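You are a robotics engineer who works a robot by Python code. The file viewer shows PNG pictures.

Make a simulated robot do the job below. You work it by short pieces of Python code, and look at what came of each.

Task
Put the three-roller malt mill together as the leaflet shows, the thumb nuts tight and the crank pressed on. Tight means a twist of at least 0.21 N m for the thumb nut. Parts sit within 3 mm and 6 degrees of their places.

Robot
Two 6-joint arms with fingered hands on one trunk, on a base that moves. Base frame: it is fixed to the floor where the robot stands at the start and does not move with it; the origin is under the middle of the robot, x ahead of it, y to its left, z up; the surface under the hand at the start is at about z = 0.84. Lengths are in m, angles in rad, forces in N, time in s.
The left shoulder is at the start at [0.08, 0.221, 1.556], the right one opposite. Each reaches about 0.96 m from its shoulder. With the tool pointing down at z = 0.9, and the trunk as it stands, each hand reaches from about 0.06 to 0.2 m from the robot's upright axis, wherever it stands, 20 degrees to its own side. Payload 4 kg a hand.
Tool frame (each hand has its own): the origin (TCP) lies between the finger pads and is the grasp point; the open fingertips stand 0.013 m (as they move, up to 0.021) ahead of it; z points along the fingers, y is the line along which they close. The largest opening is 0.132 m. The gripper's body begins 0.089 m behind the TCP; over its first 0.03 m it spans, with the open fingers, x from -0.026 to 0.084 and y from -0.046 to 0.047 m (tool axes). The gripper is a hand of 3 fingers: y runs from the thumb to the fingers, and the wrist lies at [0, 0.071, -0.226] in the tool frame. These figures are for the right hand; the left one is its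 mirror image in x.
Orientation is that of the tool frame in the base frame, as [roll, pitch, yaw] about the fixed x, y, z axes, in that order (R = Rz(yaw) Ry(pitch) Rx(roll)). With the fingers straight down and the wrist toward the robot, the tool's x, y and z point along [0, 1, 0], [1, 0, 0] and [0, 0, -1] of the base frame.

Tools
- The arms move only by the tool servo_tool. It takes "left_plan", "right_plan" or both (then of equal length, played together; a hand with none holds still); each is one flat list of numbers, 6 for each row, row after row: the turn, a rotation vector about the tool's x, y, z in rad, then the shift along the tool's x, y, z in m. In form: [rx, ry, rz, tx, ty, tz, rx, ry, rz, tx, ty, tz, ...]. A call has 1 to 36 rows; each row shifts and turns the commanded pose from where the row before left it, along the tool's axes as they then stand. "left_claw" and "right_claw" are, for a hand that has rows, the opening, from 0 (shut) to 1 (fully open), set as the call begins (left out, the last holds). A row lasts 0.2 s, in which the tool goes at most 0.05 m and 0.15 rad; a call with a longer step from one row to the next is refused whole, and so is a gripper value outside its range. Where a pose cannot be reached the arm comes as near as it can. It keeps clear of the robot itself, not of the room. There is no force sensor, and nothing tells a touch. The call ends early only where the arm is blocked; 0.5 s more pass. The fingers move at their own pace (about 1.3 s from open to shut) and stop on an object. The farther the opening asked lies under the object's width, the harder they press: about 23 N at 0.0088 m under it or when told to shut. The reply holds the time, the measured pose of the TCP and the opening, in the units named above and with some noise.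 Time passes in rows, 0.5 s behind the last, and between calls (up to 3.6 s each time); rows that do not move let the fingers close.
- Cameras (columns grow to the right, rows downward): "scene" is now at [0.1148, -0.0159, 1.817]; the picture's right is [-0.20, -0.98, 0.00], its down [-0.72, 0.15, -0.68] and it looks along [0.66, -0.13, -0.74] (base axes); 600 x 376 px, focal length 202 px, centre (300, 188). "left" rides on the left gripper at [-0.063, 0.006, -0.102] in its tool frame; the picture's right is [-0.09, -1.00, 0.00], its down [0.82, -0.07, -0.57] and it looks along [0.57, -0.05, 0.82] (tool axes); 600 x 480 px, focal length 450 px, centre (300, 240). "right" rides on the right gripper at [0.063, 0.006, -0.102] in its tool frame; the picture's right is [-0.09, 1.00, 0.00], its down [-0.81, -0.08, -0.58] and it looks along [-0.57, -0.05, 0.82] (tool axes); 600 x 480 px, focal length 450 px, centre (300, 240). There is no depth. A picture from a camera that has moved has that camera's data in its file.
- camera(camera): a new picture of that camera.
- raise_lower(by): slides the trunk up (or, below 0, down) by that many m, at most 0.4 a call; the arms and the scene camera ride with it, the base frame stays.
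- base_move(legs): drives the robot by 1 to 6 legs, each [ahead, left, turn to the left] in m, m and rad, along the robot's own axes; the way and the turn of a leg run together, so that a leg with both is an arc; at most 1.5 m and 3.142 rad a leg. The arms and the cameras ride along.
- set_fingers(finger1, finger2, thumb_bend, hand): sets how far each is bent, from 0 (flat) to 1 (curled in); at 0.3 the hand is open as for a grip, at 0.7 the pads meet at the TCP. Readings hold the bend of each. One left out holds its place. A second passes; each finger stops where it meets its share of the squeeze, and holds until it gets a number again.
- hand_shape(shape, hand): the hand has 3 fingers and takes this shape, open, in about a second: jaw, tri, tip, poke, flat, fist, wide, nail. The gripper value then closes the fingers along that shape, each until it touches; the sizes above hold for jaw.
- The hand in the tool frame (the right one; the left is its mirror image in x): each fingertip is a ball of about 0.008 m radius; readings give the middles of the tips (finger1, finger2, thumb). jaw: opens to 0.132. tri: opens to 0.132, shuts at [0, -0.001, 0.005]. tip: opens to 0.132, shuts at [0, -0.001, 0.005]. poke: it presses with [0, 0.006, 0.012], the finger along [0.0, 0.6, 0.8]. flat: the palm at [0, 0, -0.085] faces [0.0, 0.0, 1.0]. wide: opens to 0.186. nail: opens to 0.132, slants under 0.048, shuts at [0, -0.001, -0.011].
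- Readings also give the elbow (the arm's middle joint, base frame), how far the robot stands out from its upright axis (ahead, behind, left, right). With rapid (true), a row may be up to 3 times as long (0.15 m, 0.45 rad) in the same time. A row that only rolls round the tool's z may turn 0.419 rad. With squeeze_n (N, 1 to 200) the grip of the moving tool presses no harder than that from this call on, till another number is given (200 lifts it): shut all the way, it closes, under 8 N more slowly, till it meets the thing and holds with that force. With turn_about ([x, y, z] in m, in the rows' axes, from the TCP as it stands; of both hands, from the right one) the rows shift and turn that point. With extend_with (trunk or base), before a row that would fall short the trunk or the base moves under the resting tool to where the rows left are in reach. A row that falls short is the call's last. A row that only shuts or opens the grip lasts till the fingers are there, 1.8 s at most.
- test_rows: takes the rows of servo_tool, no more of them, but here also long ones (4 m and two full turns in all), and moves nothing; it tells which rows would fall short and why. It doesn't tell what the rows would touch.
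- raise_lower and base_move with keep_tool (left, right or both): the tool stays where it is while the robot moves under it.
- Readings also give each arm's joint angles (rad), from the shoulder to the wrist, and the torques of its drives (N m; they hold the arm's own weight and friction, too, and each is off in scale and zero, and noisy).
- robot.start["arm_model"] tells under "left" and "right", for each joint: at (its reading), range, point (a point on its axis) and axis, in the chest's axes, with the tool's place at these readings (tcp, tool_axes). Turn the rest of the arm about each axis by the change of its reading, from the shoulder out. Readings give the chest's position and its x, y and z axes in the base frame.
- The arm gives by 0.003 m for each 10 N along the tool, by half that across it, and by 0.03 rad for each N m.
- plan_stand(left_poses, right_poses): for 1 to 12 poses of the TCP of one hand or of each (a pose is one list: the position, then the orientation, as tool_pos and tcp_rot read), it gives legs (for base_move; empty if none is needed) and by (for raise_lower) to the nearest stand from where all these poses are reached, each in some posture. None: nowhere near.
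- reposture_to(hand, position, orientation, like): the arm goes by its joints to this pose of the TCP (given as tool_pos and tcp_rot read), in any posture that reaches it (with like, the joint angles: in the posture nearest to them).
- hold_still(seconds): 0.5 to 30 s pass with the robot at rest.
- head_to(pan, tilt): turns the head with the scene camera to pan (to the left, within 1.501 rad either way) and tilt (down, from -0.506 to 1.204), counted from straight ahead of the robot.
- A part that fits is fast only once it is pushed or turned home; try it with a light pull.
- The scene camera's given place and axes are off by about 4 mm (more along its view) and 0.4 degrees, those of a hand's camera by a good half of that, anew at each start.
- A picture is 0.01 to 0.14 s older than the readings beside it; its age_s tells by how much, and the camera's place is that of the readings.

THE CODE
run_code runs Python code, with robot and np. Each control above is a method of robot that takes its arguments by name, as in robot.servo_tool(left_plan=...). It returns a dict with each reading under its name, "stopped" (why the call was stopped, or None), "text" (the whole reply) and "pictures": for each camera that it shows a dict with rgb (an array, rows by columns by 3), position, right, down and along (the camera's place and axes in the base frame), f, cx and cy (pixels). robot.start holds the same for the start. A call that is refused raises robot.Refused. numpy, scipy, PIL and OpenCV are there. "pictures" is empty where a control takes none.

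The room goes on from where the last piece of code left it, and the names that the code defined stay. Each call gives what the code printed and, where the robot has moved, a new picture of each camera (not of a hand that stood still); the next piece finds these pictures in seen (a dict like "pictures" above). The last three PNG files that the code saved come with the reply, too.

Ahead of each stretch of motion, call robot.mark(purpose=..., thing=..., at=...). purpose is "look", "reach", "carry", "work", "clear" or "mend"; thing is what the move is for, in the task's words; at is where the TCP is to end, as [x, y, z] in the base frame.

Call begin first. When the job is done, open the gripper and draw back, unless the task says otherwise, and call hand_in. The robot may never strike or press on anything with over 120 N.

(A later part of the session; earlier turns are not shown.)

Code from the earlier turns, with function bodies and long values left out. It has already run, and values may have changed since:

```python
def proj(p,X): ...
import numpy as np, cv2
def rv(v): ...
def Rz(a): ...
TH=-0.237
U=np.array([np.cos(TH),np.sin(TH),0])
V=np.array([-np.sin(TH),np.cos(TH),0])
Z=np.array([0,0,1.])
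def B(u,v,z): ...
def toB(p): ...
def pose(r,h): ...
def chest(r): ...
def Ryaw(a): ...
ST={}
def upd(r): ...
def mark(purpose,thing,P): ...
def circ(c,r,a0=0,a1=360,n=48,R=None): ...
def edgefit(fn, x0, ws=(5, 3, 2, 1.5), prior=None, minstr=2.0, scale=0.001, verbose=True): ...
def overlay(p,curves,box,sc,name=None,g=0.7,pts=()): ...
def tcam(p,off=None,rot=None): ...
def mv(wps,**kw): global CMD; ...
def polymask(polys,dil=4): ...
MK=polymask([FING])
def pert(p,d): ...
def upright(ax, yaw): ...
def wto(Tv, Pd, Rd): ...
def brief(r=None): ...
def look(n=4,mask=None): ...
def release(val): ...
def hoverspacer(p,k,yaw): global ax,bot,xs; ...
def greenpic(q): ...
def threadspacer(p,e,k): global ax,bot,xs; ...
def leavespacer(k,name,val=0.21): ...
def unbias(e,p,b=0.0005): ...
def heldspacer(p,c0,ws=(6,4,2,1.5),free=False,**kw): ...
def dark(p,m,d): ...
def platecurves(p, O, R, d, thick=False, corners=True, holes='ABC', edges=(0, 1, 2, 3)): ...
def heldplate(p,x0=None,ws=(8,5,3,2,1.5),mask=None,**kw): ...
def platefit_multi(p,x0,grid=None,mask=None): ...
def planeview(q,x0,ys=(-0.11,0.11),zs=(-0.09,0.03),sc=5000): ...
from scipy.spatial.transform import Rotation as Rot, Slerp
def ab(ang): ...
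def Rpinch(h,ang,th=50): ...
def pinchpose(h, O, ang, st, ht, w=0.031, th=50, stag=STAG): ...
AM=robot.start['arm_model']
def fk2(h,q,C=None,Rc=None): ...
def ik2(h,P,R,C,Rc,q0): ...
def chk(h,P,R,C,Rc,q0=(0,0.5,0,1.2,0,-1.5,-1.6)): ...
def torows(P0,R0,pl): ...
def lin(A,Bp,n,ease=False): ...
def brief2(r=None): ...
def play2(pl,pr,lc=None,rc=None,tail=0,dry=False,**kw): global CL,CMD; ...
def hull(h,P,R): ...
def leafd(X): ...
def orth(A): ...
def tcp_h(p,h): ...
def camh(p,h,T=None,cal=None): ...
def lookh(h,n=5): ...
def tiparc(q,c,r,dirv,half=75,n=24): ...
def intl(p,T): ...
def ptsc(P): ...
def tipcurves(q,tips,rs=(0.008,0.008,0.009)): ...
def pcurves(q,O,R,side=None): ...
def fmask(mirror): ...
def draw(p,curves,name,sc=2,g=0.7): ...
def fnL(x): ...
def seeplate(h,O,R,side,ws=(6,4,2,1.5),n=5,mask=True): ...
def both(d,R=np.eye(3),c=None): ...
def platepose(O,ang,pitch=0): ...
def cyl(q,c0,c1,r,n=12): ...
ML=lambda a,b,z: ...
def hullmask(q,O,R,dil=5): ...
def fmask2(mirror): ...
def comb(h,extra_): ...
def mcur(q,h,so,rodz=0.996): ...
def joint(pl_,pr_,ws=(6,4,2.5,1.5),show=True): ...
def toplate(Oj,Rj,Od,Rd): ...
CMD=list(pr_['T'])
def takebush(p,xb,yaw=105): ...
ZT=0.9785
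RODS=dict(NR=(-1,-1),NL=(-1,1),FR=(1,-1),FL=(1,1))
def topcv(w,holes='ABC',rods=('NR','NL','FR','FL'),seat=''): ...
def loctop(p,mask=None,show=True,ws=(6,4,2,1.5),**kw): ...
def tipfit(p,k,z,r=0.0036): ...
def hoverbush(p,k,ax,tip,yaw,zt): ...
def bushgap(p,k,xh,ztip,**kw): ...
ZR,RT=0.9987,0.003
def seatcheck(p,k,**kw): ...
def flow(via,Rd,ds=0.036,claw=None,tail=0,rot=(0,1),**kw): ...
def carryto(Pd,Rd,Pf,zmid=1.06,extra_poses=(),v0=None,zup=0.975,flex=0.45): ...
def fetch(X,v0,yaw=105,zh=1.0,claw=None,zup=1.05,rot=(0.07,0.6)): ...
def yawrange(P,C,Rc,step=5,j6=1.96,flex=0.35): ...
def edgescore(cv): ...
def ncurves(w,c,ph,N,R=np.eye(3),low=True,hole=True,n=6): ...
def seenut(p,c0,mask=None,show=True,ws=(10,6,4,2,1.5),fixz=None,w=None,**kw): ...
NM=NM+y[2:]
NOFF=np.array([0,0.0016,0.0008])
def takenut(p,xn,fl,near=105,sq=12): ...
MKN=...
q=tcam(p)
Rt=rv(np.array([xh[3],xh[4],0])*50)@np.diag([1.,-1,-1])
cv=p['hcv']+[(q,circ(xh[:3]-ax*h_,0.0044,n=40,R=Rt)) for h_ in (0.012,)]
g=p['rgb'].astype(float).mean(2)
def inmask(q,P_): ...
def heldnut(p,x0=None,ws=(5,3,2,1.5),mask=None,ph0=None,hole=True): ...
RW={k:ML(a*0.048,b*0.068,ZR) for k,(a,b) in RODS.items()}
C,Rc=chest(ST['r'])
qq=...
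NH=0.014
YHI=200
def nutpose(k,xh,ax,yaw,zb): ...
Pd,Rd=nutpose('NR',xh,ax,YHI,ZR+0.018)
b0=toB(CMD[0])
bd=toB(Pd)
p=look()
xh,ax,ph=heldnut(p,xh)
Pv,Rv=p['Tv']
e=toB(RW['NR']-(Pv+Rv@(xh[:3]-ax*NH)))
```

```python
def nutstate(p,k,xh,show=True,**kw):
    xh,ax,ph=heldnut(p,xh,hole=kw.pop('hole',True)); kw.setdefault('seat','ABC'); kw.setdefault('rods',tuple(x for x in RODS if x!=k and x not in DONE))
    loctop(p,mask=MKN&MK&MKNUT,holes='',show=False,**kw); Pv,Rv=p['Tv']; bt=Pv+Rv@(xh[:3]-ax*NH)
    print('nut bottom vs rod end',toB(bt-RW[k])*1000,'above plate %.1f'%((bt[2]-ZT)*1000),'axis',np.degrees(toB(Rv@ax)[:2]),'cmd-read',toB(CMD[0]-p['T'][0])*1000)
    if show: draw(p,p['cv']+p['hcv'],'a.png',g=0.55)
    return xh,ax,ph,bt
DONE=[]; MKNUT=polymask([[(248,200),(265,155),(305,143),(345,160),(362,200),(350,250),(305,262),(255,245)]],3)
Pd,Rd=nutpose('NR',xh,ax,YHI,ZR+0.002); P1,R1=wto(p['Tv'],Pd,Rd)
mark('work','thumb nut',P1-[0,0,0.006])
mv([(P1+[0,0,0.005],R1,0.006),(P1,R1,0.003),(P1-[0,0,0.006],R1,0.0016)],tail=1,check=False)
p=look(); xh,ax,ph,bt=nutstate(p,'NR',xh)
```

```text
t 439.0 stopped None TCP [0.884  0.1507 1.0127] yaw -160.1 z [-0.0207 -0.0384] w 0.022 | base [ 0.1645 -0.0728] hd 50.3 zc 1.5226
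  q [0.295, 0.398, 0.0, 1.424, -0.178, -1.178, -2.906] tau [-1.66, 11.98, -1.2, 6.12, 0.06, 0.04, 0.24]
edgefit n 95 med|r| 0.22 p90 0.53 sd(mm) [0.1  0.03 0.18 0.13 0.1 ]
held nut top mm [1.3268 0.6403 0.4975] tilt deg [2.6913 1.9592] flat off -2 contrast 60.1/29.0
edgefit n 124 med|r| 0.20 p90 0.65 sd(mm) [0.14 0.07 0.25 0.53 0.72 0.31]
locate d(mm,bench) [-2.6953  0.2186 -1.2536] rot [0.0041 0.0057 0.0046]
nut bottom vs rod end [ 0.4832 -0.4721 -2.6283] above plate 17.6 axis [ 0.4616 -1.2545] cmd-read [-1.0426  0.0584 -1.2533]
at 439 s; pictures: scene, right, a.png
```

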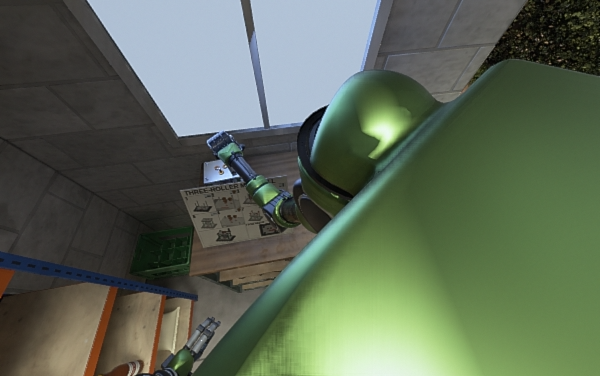

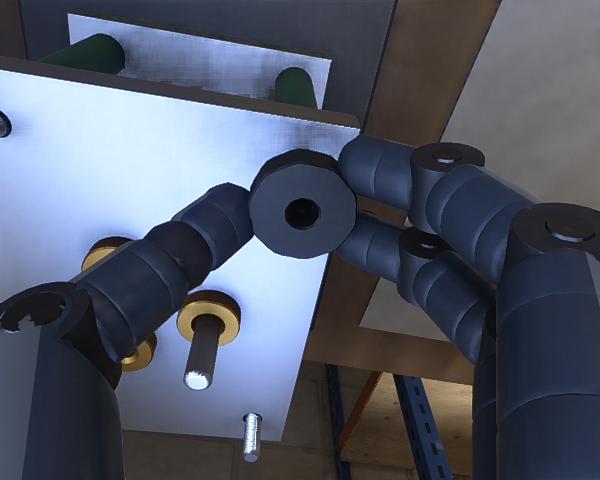

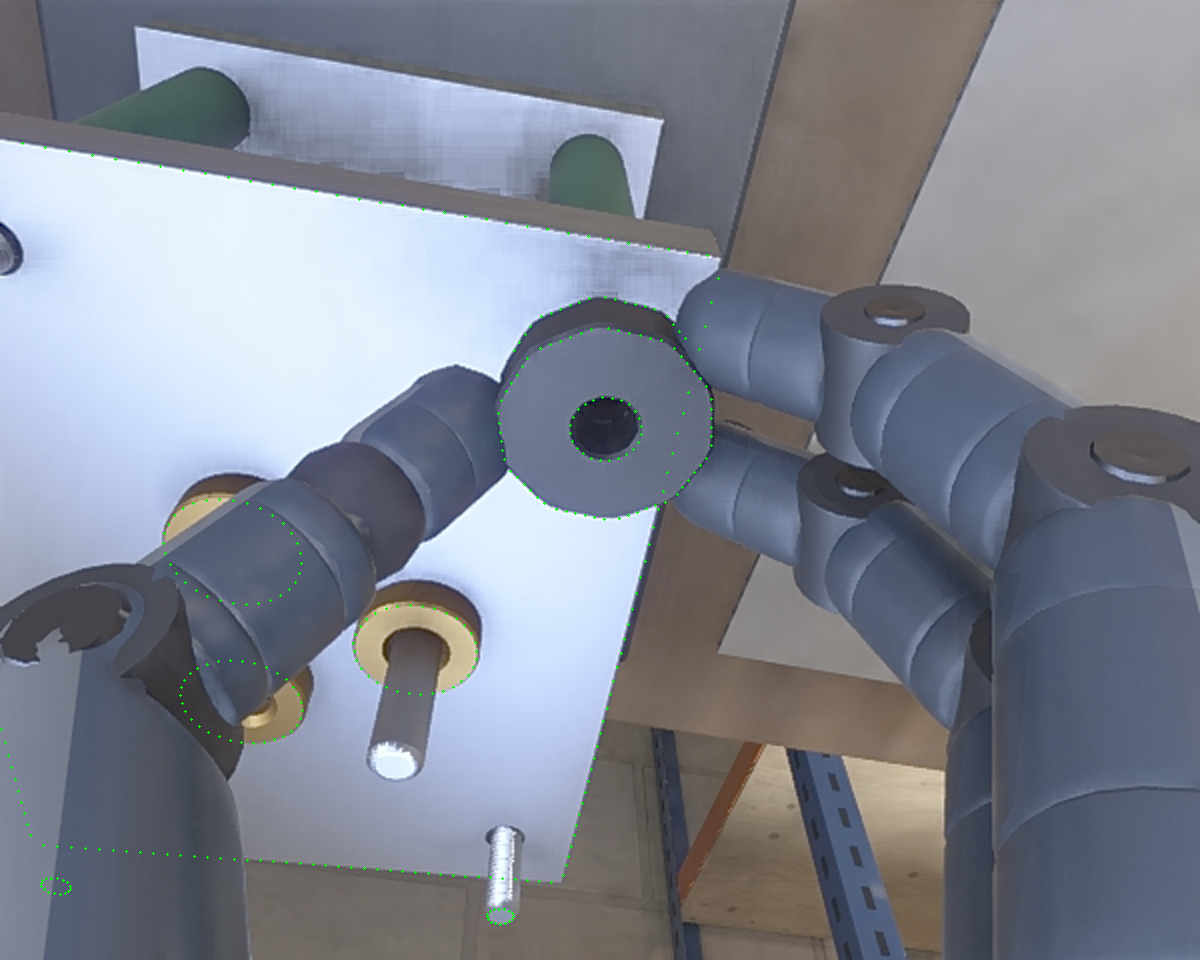

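```python
DEL=np.array([-0.0015,0.0006,0])
def turnposes(P0,R0,c,deg,dz,n):
    return [(c+Rz(np.radians(deg*k))@(P0-c)+[0,0,dz*k],Rz(np.radians(deg*k))@R0) for k in np.arange(1,n+1)/n]
def playr(pl,claw=None,dry=False,quiet=False,**kw):
    global CMD
    rows_=torows(*CMD,pl)
    if dry: print(robot.test_rows(right_plan=rows_,**kw)['text']); return
    if claw is not None: kw['right_claw']=float(claw)
    r=upd(robot.servo_tool(right_plan=rows_,**kw))
    if not quiet: brief()
    if r['stopped'] is None: CMD=list(pl[-1])
    else: print('STOPPED',r['text'][:300]); CMD=list(pose(r,'right'))
    return r
c=CMD[0]+CMD[1]@(xh[:3]+DEL)
pl=turnposes(*CMD,c,-108,-0.0005,14); playr(pl,dry=True)
mark('work','thumb nut',pl[-1][0])
r=playr(pl)
p=look(); xh,ax,ph,bt=nutstate(p,'NR',xh)
```

```text
every row is in reach
right fingertips at the last pose, as now bent (base frame): [[0.884, -0.042, 1.006], [0.907, -0.048, 1.005], [0.888, -0.082, 1.006]]
t 442.4 stopped None TCP [0.8818 0.1484 1.0096] yaw 92.0 z [-0.0251  0.0297] w 0.0215 | base [ 0.1646 -0.0708] hd 50.3 zc 1.5218
  q [0.248, 0.714, 0.0, 0.895, -0.578, -1.972, -1.117] tau [-0.85, 15.67, -1.4, 5.55, -0.47, -0.8, 0.14]
edgefit n 94 med|r| 0.36 p90 1.33 sd(mm) [0.1  0.04 0.2  0.18 0.1 ]
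held nut top mm [1.5444 0.7752 0.5775] tilt deg [2.8933 1.7291] flat off 0 contrast 40.4/24.1
edgefit n 87 med|r| 0.10 p90 0.37 sd(mm) [0.08 0.13 0.36 0.9  0.82 0.29]
locate d(mm,bench) [ 0.4977 -0.7226 -0.2863] rot [ 0.0037 -0.0004  0.0032]
nut bottom vs rod end [ 0.6343 -1.2723 -3.5549] above plate 16.6 axis [-1.4881 -0.2093] cmd-read [-0.3039  0.3354  0.0716]
at 442 s; pictures: scene, right, a.png
```

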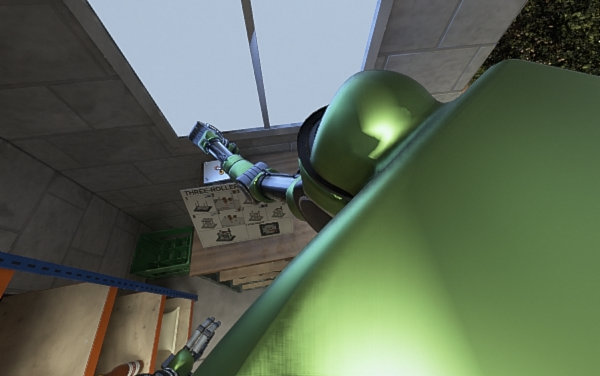

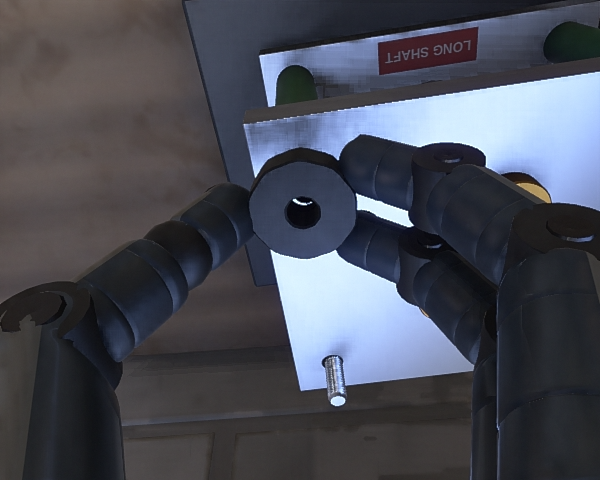

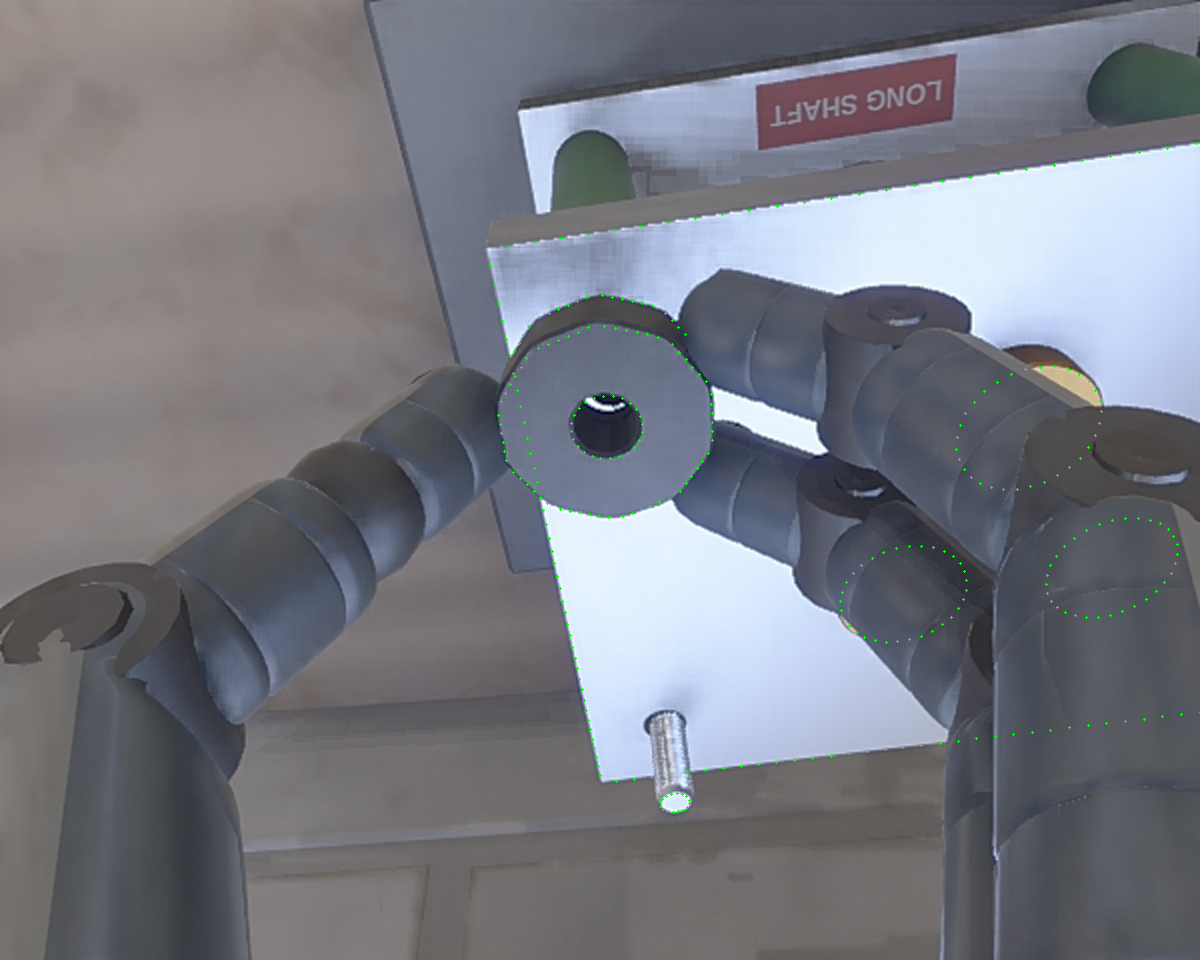

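```python
release(0.28)
p=look()
MKNO=polymask([[(238,205),(208,178),(125,232),(50,280),(0,285),(0,480),(120,480),(110,365),(200,285),(238,238)],[(358,165),(378,128),(510,138),(600,195),(600,480),(490,480),(495,360),(415,290),(360,250)]],3)
def freenut(p,k,ztop,show=True,**kw):
    kw.setdefault('seat','ABC'); kw.setdefault('rods',tuple(x for x in RODS if x!=k and x not in DONE))
    loctop(p,mask=MKNO&MKNUT,holes='',show=False,**kw); w=pert(p,p['d'])
    x,t,fl=seenut(p,np.r_[RW[k][:2],ztop],mask=MKNO,show=False,w=w,ws=(6,4,2,1.5))
    w=dict(w,mask=MKNO); ph=np.radians(fl-18)+TH
    z=edgefit(lambda z:ncurves(w,np.r_[RW[k][:2],z[0]],ph,NM),x[2:],ws=(3,2,1.5),verbose=False)[0]
    print('  vs rod',toB(x-RW[k])[:2]*1000,'bottom above plate %.2f (centred %.2f)'%((x[2]-NH-ZT)*1000,(z-NH-ZT)*1000))
    if show: draw(p,p['cv']+p['ncv'],'a.png',g=0.55)
    return x,z,fl
x,z,fl=freenut(p,'NR',bt[2]+NH)
```

```text
t 443.7 stopped None TCP [0.8815 0.1473 1.0095] yaw 92.0 z [-0.027   0.0266] w 0.0368 | base [ 0.1648 -0.0713] hd 50.2 zc 1.5218
  q [0.248, 0.714, 0.0, 0.892, -0.579, -1.972, -1.119] tau [-2.24, 17.03, -1.5, 6.46, -0.31, -0.51, 0.17]
edgefit n 99 med|r| 0.18 p90 0.60 sd(mm) [0.08 0.11 0.36 0.68 0.84 0.3 ]
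locate d(mm,bench) [ 0.9065  0.1632 -0.8082] rot [ 0.0024 -0.0037  0.0046]
edgefit n 36 med|r| 0.82 p90 1.68 sd(mm) [0.22 0.09 0.49]
nut [0.8776 0.1503 1.0182] flat at bench 8 contrast 10.9/3.6 in tool mm [ 4.1835  3.0524 -8.2061]
  vs rod [-3.1018 -0.0786] bottom above plate 25.69 (centred 25.73)
at 444 s; pictures: scene, right, a.png
```

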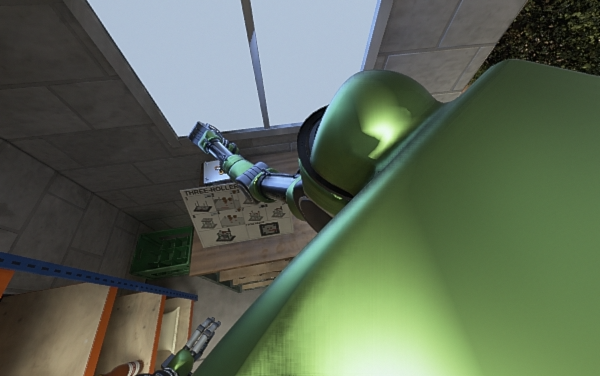

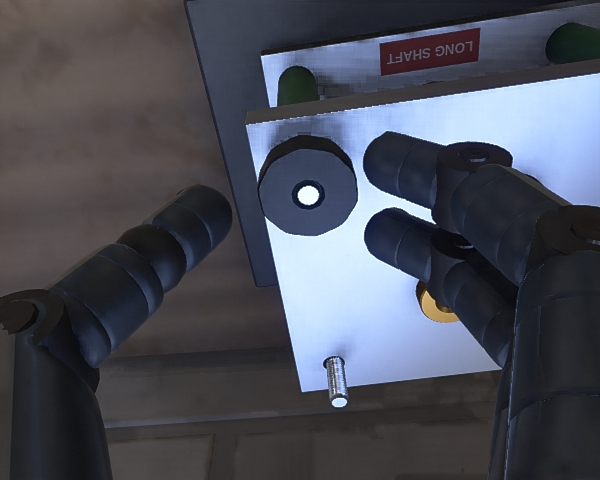

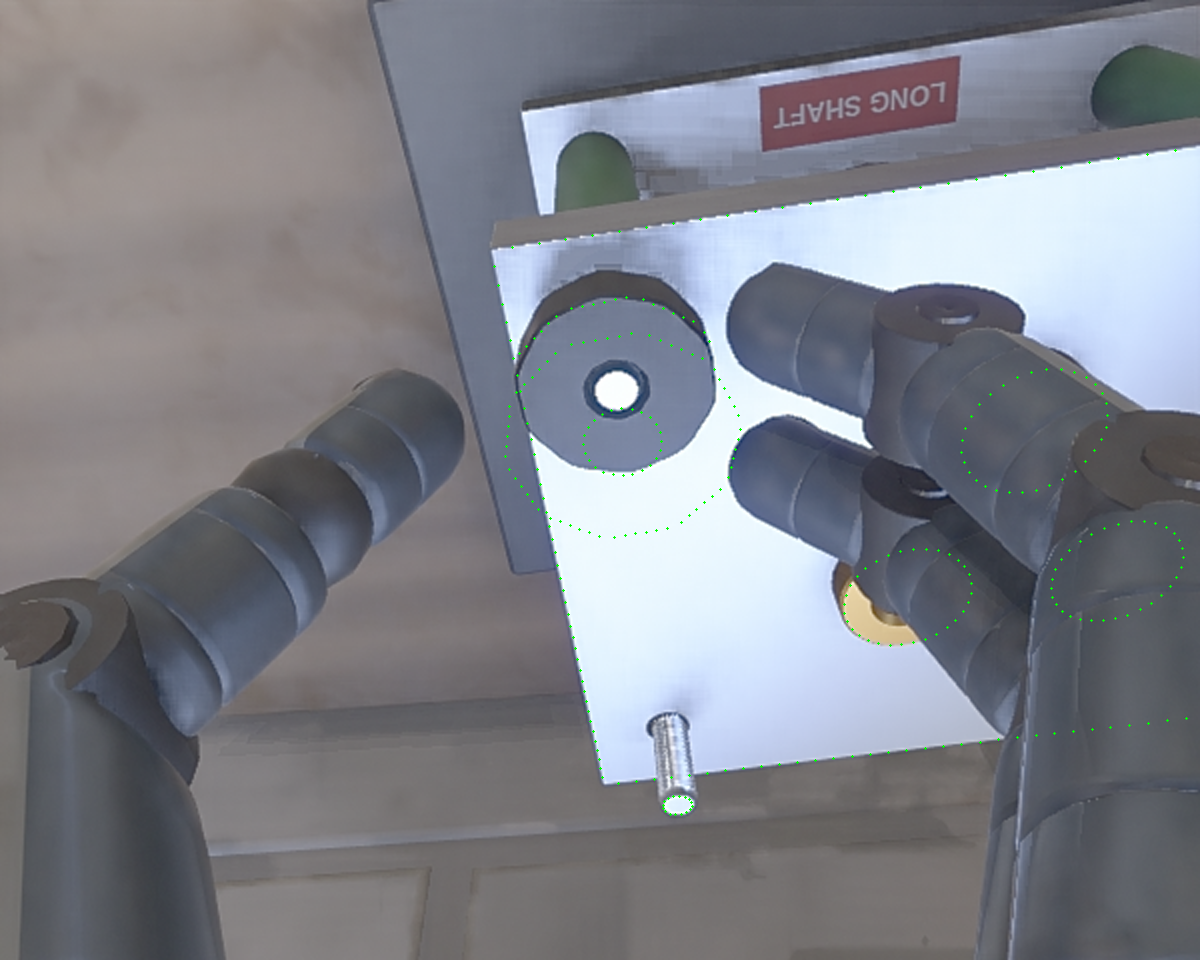

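```python
MKNUT=polymask([[(245,195),(262,145),(305,128),(348,150),(364,200),(350,250),(305,262),(252,245)]],3)
x,z,fl=freenut(p,'NR',0.9985)
```

```text
edgefit n 98 med|r| 0.18 p90 0.60 sd(mm) [0.08 0.12 0.36 0.71 0.84 0.32]
locate d(mm,bench) [ 0.8987  0.1587 -0.7913] rot [ 0.0025 -0.0036  0.0046]
edgefit n 98 med|r| 0.26 p90 0.53 sd(mm) [0.09 0.04 0.19]
nut [0.8822 0.1504 0.9955] flat at bench 26 contrast 72.6/40.8 in tool mm [-1.0689  2.4343 14.3116]
  vs rod [1.5255 0.078 ] bottom above plate 3.03 (centred 5.77)
at 444 s; pictures: a.png
```

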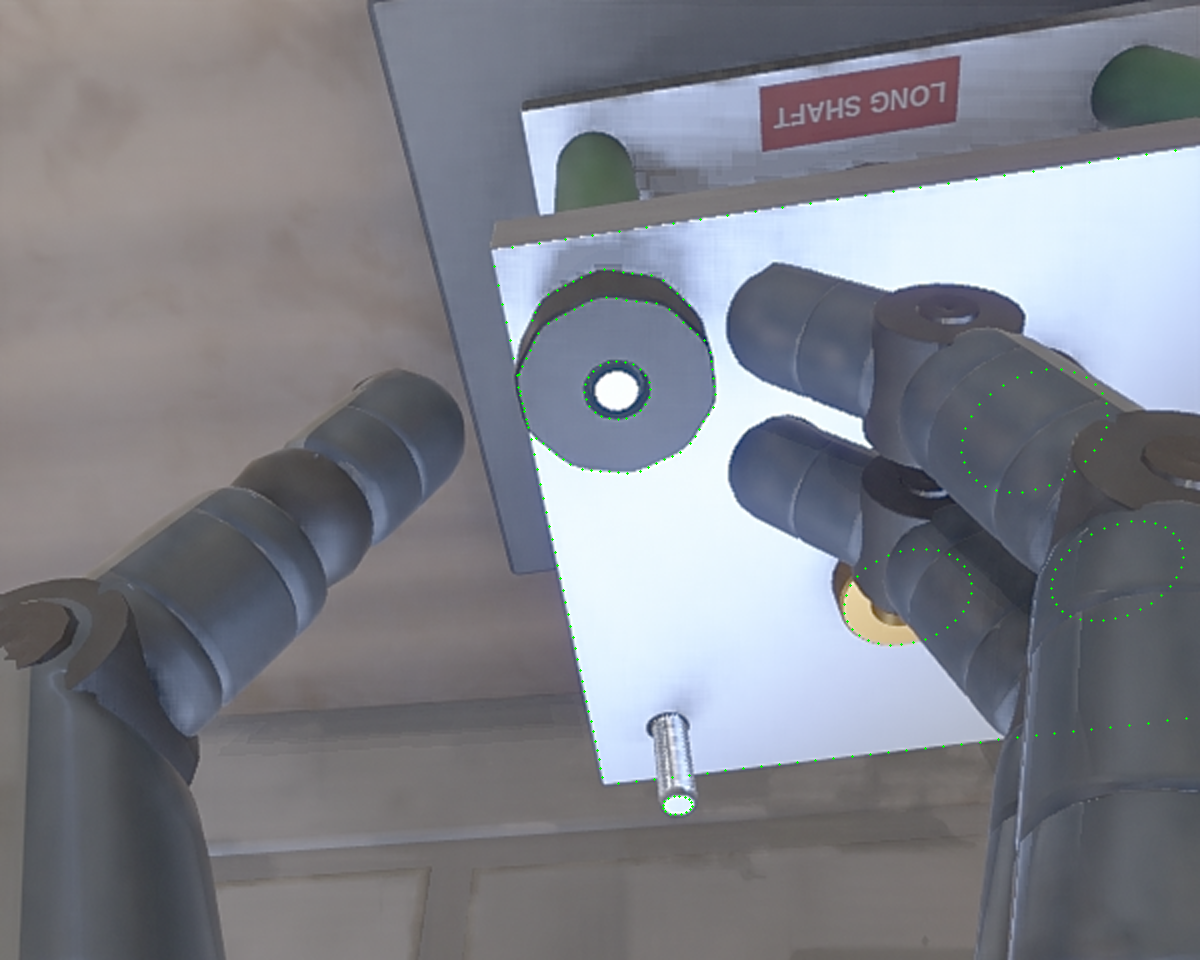

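```python
CE=np.array([0,0.0013,0])
def nutT(c,yaw,z): R=Ryaw(yaw); return np.r_[(c-R@CE)[:2],z],R
def arcto(c,y0,y1,z0,z1,n,start=None):
    t=np.arange(1,n+1)/n; pl=[nutT(c,y0+(y1-y0)*k,z0+(z1-z0)*k) for k in t]
    if start is not None:   # blend from the present commanded pose
        P0,R0=nutT(c,y0,z0); dP=start[0]-P0; dw=Rot.from_matrix(R0.T@start[1]).as_rotvec()
        pl=[(P+dP*max(0,1-2*k),R@rv(dw*max(0,1-2*k))) for (P,R),k in zip(pl,t)]
    return pl
def cyaw(): return np.degrees(np.arctan2(CMD[1][:,1]@V,CMD[1][:,1]@U))%360
def stroke(c,y0,y1,z0,z1,sq=200):
    n=int(np.ceil(np.radians(abs(y1-y0))/0.146)); pl=[tuple(CMD)]+arcto(c,y0,y1,z0,z1,n,start=CMD)
    return playr(pl,claw=0,squeeze_n=sq)
cN=RW['NR']+B(0.0013,0.0003,0); zN=0.9987
mark('reach','thumb nut',nutT(cN,201,zN)[0])
playr(arcto(cN,cyaw(),201,CMD[0][2],zN,14,start=CMD))
p=look(); x,z,fl=freenut(p,'NR',0.997,show=False); pa=p
mark('work','thumb nut',nutT(cN,93,zN)[0])
r=stroke(cN,201,93,zN,zN-0.0008); print(r['right_fingertips'])
p=look(); xh,ax,ph,bt=nutstate(p,'NR',np.r_[0.0015,0.0007,0.001,0,0],hole=False)
```

```text
t 446.9 stopped None TCP [0.884  0.1507 0.9984] yaw -159.2 z [ 0.003  -0.0063] w 0.0368 | base [ 0.1638 -0.074 ] hd 50.3 zc 1.5233
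  q [0.305, 0.367, 0.0, 1.426, -0.155, -1.107, -2.916] tau [-1.75, 12.71, -1.13, 7.72, 0.05, 0.42, 0.22]
edgefit n 125 med|r| 0.18 p90 0.93 sd(mm) [0.1  0.09 0.2  0.39 0.58 0.29]
locate d(mm,bench) [-1.9221  0.257  -0.7132] rot [0.0017 0.     0.0046]
edgefit n 103 med|r| 0.25 p90 0.73 sd(mm) [0.03 0.1  0.16]
nut [0.8803 0.1522 0.9955] flat at bench 24 contrast 56.9/30.0 in tool mm [-3.4615  2.3969  2.2735]
  vs rod [-0.4588  1.8094] bottom above plate 3.00 (centred 5.25)
t 451.1 stopped None TCP [0.8805 0.1485 0.9969] yaw 92.7 z [-0.003  -0.0007] w 0.0207 | base [ 0.1633 -0.0728] hd 50.3 zc 1.5233
  q [0.232, 0.716, 0.0, 0.845, -0.602, -1.936, -1.086] tau [-0.33, 20.01, -1.42, 7.92, -1.2, 0.98, 0.92]
[[0.0126, 0.0166, 0.0049], [-0.0118, 0.0191, 0.0051], [0.0002, -0.0178, 0.0036]]
edgefit n 56 med|r| 0.79 p90 1.70 sd(mm) [0.2  0.07 0.36 0.41 0.2 ]
held nut top mm [ 2.6604  1.3237 -1.7544] tilt deg [14.769   0.4295] flat off -6 contrast 25.4/20.3
edgefit n 77 med|r| 0.19 p90 0.37 sd(mm) [0.16 0.13 0.37 0.98 0.79 0.35]
locate d(mm,bench) [ 0.8452  0.0558 -0.053 ] rot [0.0059 0.0003 0.0038]
nut bottom vs rod end [  0.7402  -0.3782 -13.9938] above plate 6.2 axis [-14.522  -0.568] cmd-read [2.3053 0.7538 1.3706]
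at 451 s; pictures: scene, right, a.png
```

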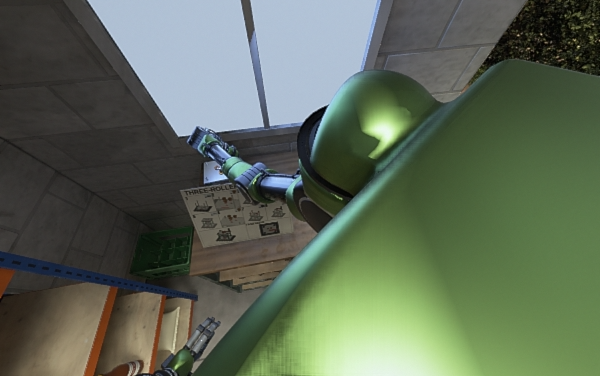

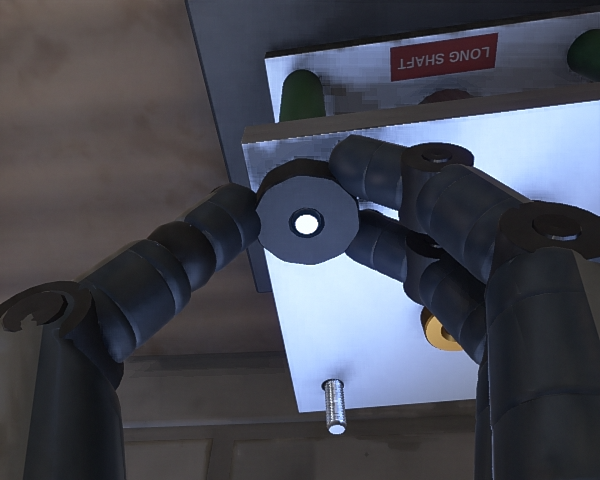

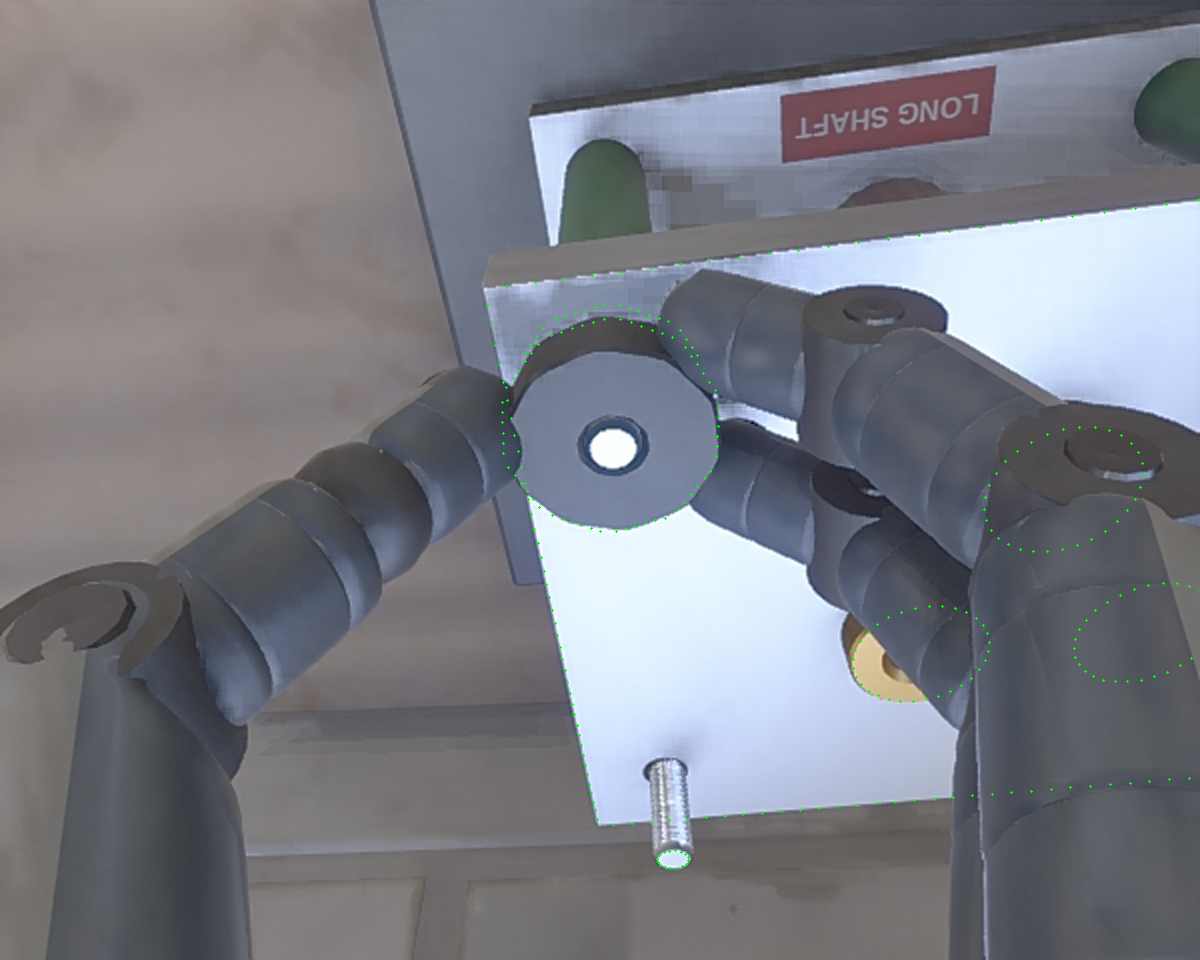

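```python
def wrench(r1,r0):
    C,Rc=chest(r1); q=np.array(r1['right_joint angles']); m=AM['right']; P,R,pts=fk2('right',q,C,Rc); J=[]
    for i in (0,1,3,4,5,6):
        dq=q.copy(); dq[i]+=1e-5; P2,R2,_=fk2('right',dq,C,Rc); J.append(np.r_[(P2-P)/1e-5,Rot.from_matrix(R2@R.T).as_rotvec()/1e-5])
    dt=(np.array(r1['right_joint torques'])-np.array(r0['right_joint torques']))[[0,1,3,4,5,6]]; sg=np.array([0.6,0.7,0.4,0.15,0.15,0.06])
    A_=np.vstack([np.array(J)/sg[:,None],np.diag([0,0,0,1/0.15,1/0.15,0])]); W=np.linalg.lstsq(A_,np.r_[dt/sg,np.zeros(6)],rcond=None)[0]
    print('hand pushes with N (bench)',toB(W[:3]),'torque',toB(W[3:]),'sd z %.2f'%np.sqrt(np.linalg.inv(A_.T@A_)[5,5])); return W
def nutrod(p,x0=None,mask=None,show=False,h0=0.001):
    q=tcam(p); q['mask']=MKNO if mask is None else mask; Rt=p['T'][1].T@np.stack([U,V,Z],1); up=Rt[:,2]
    x=np.r_[0,0.0013,0.001] if x0 is None else np.array(x0[:3]); ph=0.0
    for it in range(2):
        x=edgefit(lambda x:ncurves(q,x,ph,NM,Rt,hole=False),x,ws=(12,8,5,3,2) if it==0 else (3,2,1.5),verbose=False)
        phs=np.radians(np.arange(0,36,1.0)); sc=[]
        for a in phs:
            P_,T_=ncurves(q,x,a,NM,Rt,hole=False,low=False,n=9)[0][1]; k=(P_[:,0]-x[0])<-0.004; sc.append(edgescore([(q,(P_[k],T_[k]))]))
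        ph=phs[int(np.argmax(sc))]
    x=edgefit(lambda x:ncurves(q,x,ph,NM,Rt,hole=False),x,ws=(2,1.5),verbose=False)
    g=np.asarray(p['rgb'],float).mean(2); u0=proj(q,x+up*h0); yy,xx=np.mgrid[:480,:600]; win=(xx+0.5-u0[0])**2+(yy+0.5-u0[1])**2<17**2
    hs=np.arange(-0.003,0.009,0.0001); sc=[edgescore([(q,circ(x+up*h_,RT,n=40,R=Rt))]) for h_ in hs]; h_=hs[int(np.argmax(sc))]
    fl=(np.degrees(ph)+18)%36; print('nut in tool mm',x*1000,'flat at bench %.0f'%fl,'rod sticks out %.1f mm'%(h_*1000))
    p['ncv']=ncurves(q,x,ph,NM,Rt,hole=False)+[(q,circ(x+up*h_,RT,n=20,R=Rt))]
    if show: overlay(q,p['ncv'],(240,130,380,285),6,'a.png',g=0.5)
    return x,fl,h_
pb=p; r1=ST['r']; release(0.28); r0=ST['r']; wrench(r1,r0)
p=look(); print('cmd-read',toB(CMD[0]-p['T'][0])*1000)
nutrod(pa); nutrod(pb,mask=MKN); xq,fl,hh=nutrod(p,show=True)
```

```text
t 452.5 stopped None TCP [0.8827 0.1492 0.9967] yaw 92.7 z [-0.003   0.0004] w 0.0367 | base [ 0.165  -0.0717] hd 50.3 zc 1.5226
  q [0.234, 0.719, 0.0, 0.841, -0.602, -1.932, -1.086] tau [-1.61, 16.3, -1.39, 6.89, -0.33, -0.57, 0.15]
hand pushes with N (bench) [ 7.6282  1.3529 -0.9435] torque [-0.0727 -0.0202 -0.072 ] sd z 0.10
cmd-read [-0.2803  0.1023  0.7532]
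nut in tool mm [-2.581   0.68    1.6485] flat at bench 24 rod sticks out 0.3 mm
nut in tool mm [-2.0645  1.4135  1.2586] flat at bench 25 rod sticks out 0.7 mm
nut in tool mm [0.7695 1.4555 1.0298] flat at bench 24 rod sticks out 0.7 mm
at 453 s; pictures: scene, right, a.png
```

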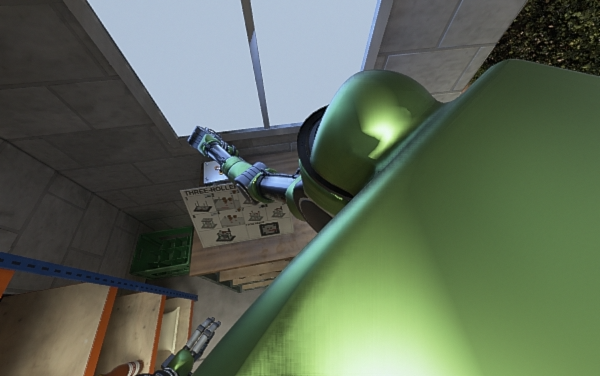

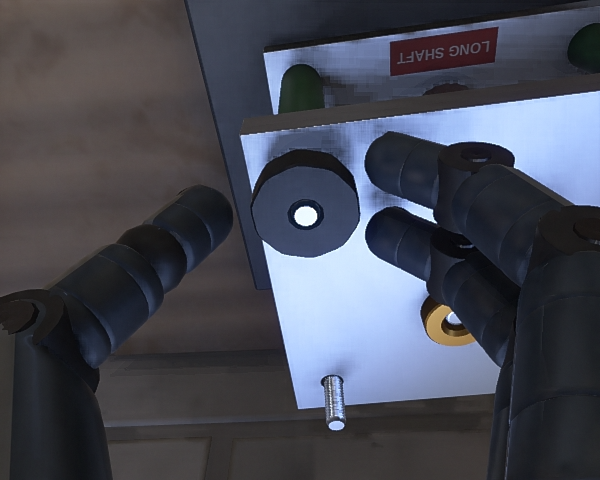

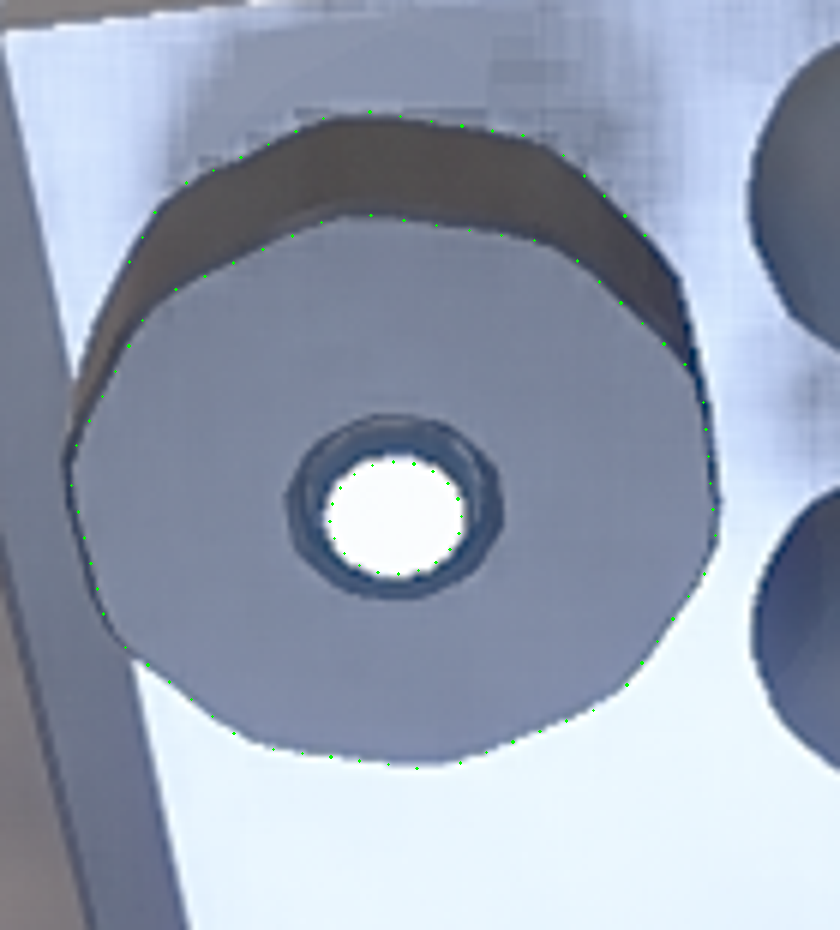

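```python
XT=np.array([-0.0003,0.0013])
class Nut:
    def __init__(s,k,c,yh,yl,z): s.k=k; s.c=c.copy(); s.yh=yh; s.yl=yl; s.z=z; s.eH=np.zeros(3); s.eL=np.zeros(3); s.h=0.001; s.x=np.r_[0,0.0013,0.001]; s.log=[]
    def T(s,y,z):
        k=(y-s.yh)/(s.yl-s.yh); P,R=nutT(s.c,y,z); d=s.eL-s.eH; a=np.radians(s.yl-s.yh)
        # circular blend between the two end corrections
        f=(np.exp(1j*a*k)-1)/(np.exp(1j*a)-1)*complex(d[0],d[1]); return P+s.eH+[f.real,f.imag,0],R
    def arc(s,y0,y1,z0,z1,da,ease=False):
        n=int(np.ceil(np.radians(abs(y1-y0))/da)); t=np.arange(1,n+1)/n
        if ease: t=0.7*t+0.3*(0.5-0.5*np.cos(np.pi*t))
        P0,R0=s.T(y0,z0); dP=CMD[0]-P0; dw=Rot.from_matrix(R0.T@CMD[1]).as_rotvec(); o=[]
        for k in t:
            P,R=s.T(y0+(y1-y0)*k,z0+(z1-z0)*k); g=max(0,1-2.5*k); o.append((P+dP*g,R@rv(dw*g)))
        return o
    def back(s,y=None,first=True):
        y=s.yh if y is None else y; mark('work','thumb nut',s.T(y,s.z)[0])
        playr(([tuple(CMD)] if first else [])+s.arc(cyaw(),y,CMD[0][2],s.z,0.21,True),claw=0.28,quiet=True,rapid=True)
        p=look(3); s.x,s.fl,s.h=nutrod(p,s.x); s.pH=p
        e=p['T'][1]@np.r_[s.x[:2]-XT,0]; e[2]=0; e-=(CMD[0]-p['T'][0])*[0.0,0.0,0]; s.err=e; return p
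    def turn(s,y1=None,sq=200):
        y1=s.yl if y1 is None else y1; y0=cyaw(); dz=-0.00125*abs(y1-y0)/360; mark('work','thumb nut',s.T(y1,s.z+dz)[0])
        r=playr([tuple(CMD)]+s.arc(y0,y1,s.z,s.z+dz,0.146),claw=0,quiet=True,squeeze_n=sq)
        p=look(3); x,fl,h=nutrod(p,s.x,mask=MKN); d=CMD[0]-p['T'][0]; yr=np.degrees(np.arctan2(p['T'][1][:,1]@V,p['T'][1][:,1]@U))
        print('   t',r['time_s'],'w',r['right_grip_width'],'cmd-read',toB(d)*1000,'yaw lag %.2f'%(yr-y1),'tau',r['right_joint torques'],'flat vs hand %.0f'%((fl-yr+18)%36-18))
        s.pL=p; s.rL=r; s.hL=h; s.dL=d; s.flL=fl; s.log.append((h,fl)); return p
N=Nut('NR',cN,201,93,0.9977); N.eH=B(-0.00037,0.00264,0)+Ryaw(201)@np.r_[0.0003,0,0]; N.eL=B(-0.00078,0.00011,0)+Ryaw(93)@np.r_[0.0003,0,0]; N.eH[2]=N.eL[2]=0
for i in range(3):
    N.back(first=i>0); N.turn(); N.z=max(0.9955,N.z-0.00015)
```

```text
nut in tool mm [0.0671 2.1842 1.9926] flat at bench 23 rod sticks out 0.6 mm
nut in tool mm [-0.1349  1.6085  1.7259] flat at bench 23 rod sticks out 1.0 mm
   t 459.2 w 0.0234 cmd-read [-1.0878  1.1536  0.7745] yaw lag -0.52 tau [-2.15, 15.99, -1.43, 5.87, 0.23, -1.34, -0.09] flat vs hand 3
nut in tool mm [0.2886 0.981  2.1225] flat at bench 24 rod sticks out 1.1 mm
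nut in tool mm [-0.375   1.5204  1.7771] flat at bench 27 rod sticks out 1.4 mm
   t 466.3 w 0.0215 cmd-read [-2.139   0.6683  0.5635] yaw lag -0.22 tau [-2.0, 16.26, -1.51, 6.09, -0.19, -1.17, 0.05] flat vs hand 6
nut in tool mm [0.5532 1.2717 2.9027] flat at bench 28 rod sticks out 1.4 mm
nut in tool mm [0.2105 1.4452 2.4415] flat at bench 28 rod sticks out 1.9 mm
   t 474.2 w 0.0237 cmd-read [-1.4603  0.881   0.0298] yaw lag -0.23 tau [-2.45, 15.48, -1.37, 5.86, 0.09, -1.48, -0.17] flat vs hand 7
at 474 s; pictures: scene, right
```

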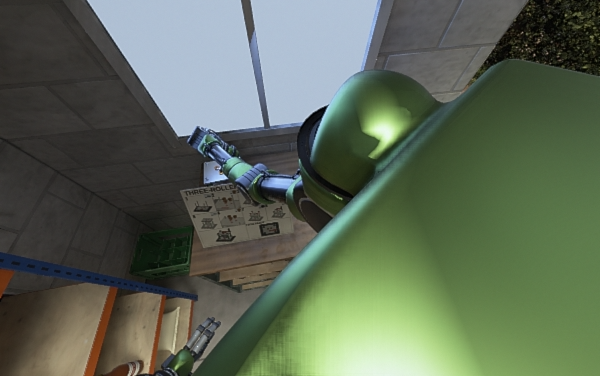

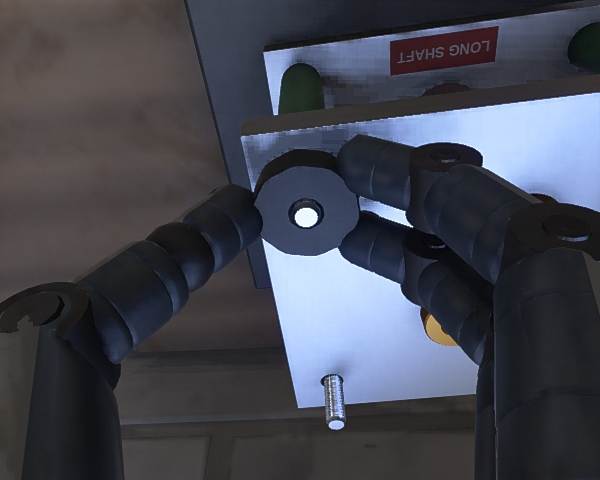

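```python
def runnut(N,n,floor=0.9949,hstop=1.0,ymin=None):
    for i in range(n):
        N.z=max(floor,N.z-0.00038)
        N.back(); h0=N.h
        off=(N.fl-N.yh+18)%36-18
        y1=N.yl-np.clip(off+1.0,-6,N.yl-(N.yl-6 if ymin is None else ymin))
        N.eH+=0.4*N.err; N.eL+=0.2*N.err
        N.turn(y1); d=N.dL*[1,1,0]; N.eL-=0.5*d*(np.linalg.norm(d)>0.0007)
        want=(N.fl-(N.yh-y1))%36; slip=(N.flL-want+18)%36-18; print('      sank %.1f mm, slip %.0f deg'%((N.hL-h0)*1000,slip))
        if N.hL-h0<0.00012 or abs(slip)>7 or N.hL>hstop: print('stop'); return False
    return True
N.eL+=B(0.0012,-0.0007,0)
runnut(N,8,ymin=86)
```

```text
nut in tool mm [0.1031 0.6659 2.9572] flat at bench 28 rod sticks out 1.8 mm
nut in tool mm [-0.187   1.5567  2.5757] flat at bench 33 rod sticks out 2.3 mm
   t 481.7 w 0.022 cmd-read [0.2415 0.1945 0.1615] yaw lag -0.16 tau [1.0, 18.08, -1.4, 6.99, -1.55, -0.84, 0.41] flat vs hand -17
      sank 0.5 mm, slip 12 deg
stop
at 482 s; pictures: scene, right
```

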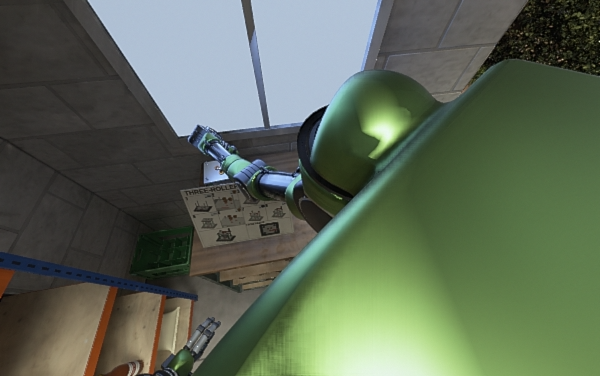

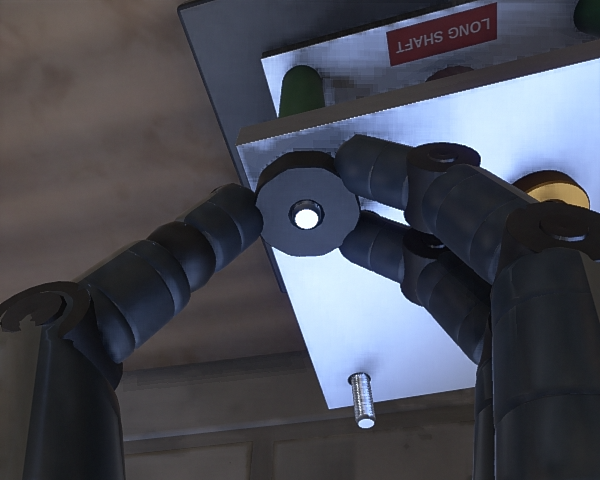

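```python
r1=N.rL; N.back(y=33+36*4+18 if False else 177+0) ; print(N.fl,N.err*1000)
N.turn(123); print('sank',(N.hL-N.h)*1000,'flat moved',(N.flL-N.fl+18)%36-18)
nutrod(N.pL,N.x,mask=MKN,show=True)
```

```text
nut in tool mm [1.1652 1.6454 3.6295] flat at bench 28 rod sticks out 2.0 mm
28.0 [-0.7511 -1.3047  0.    ]
nut in tool mm [0.2616 1.216  3.5652] flat at bench 15 rod sticks out 2.5 mm
   t 487.8 w 0.0233 cmd-read [ 0.3906 -0.4607 -0.8243] yaw lag 0.05 tau [-0.95, 15.81, -1.21, 6.78, -1.08, -0.91, 0.04] flat vs hand -0
sank 0.49999999999999956 flat moved -13.0
nut in tool mm [0.2616 1.216  3.5652] flat at bench 15 rod sticks out 2.5 mm
at 488 s; pictures: scene, right, a.png
```

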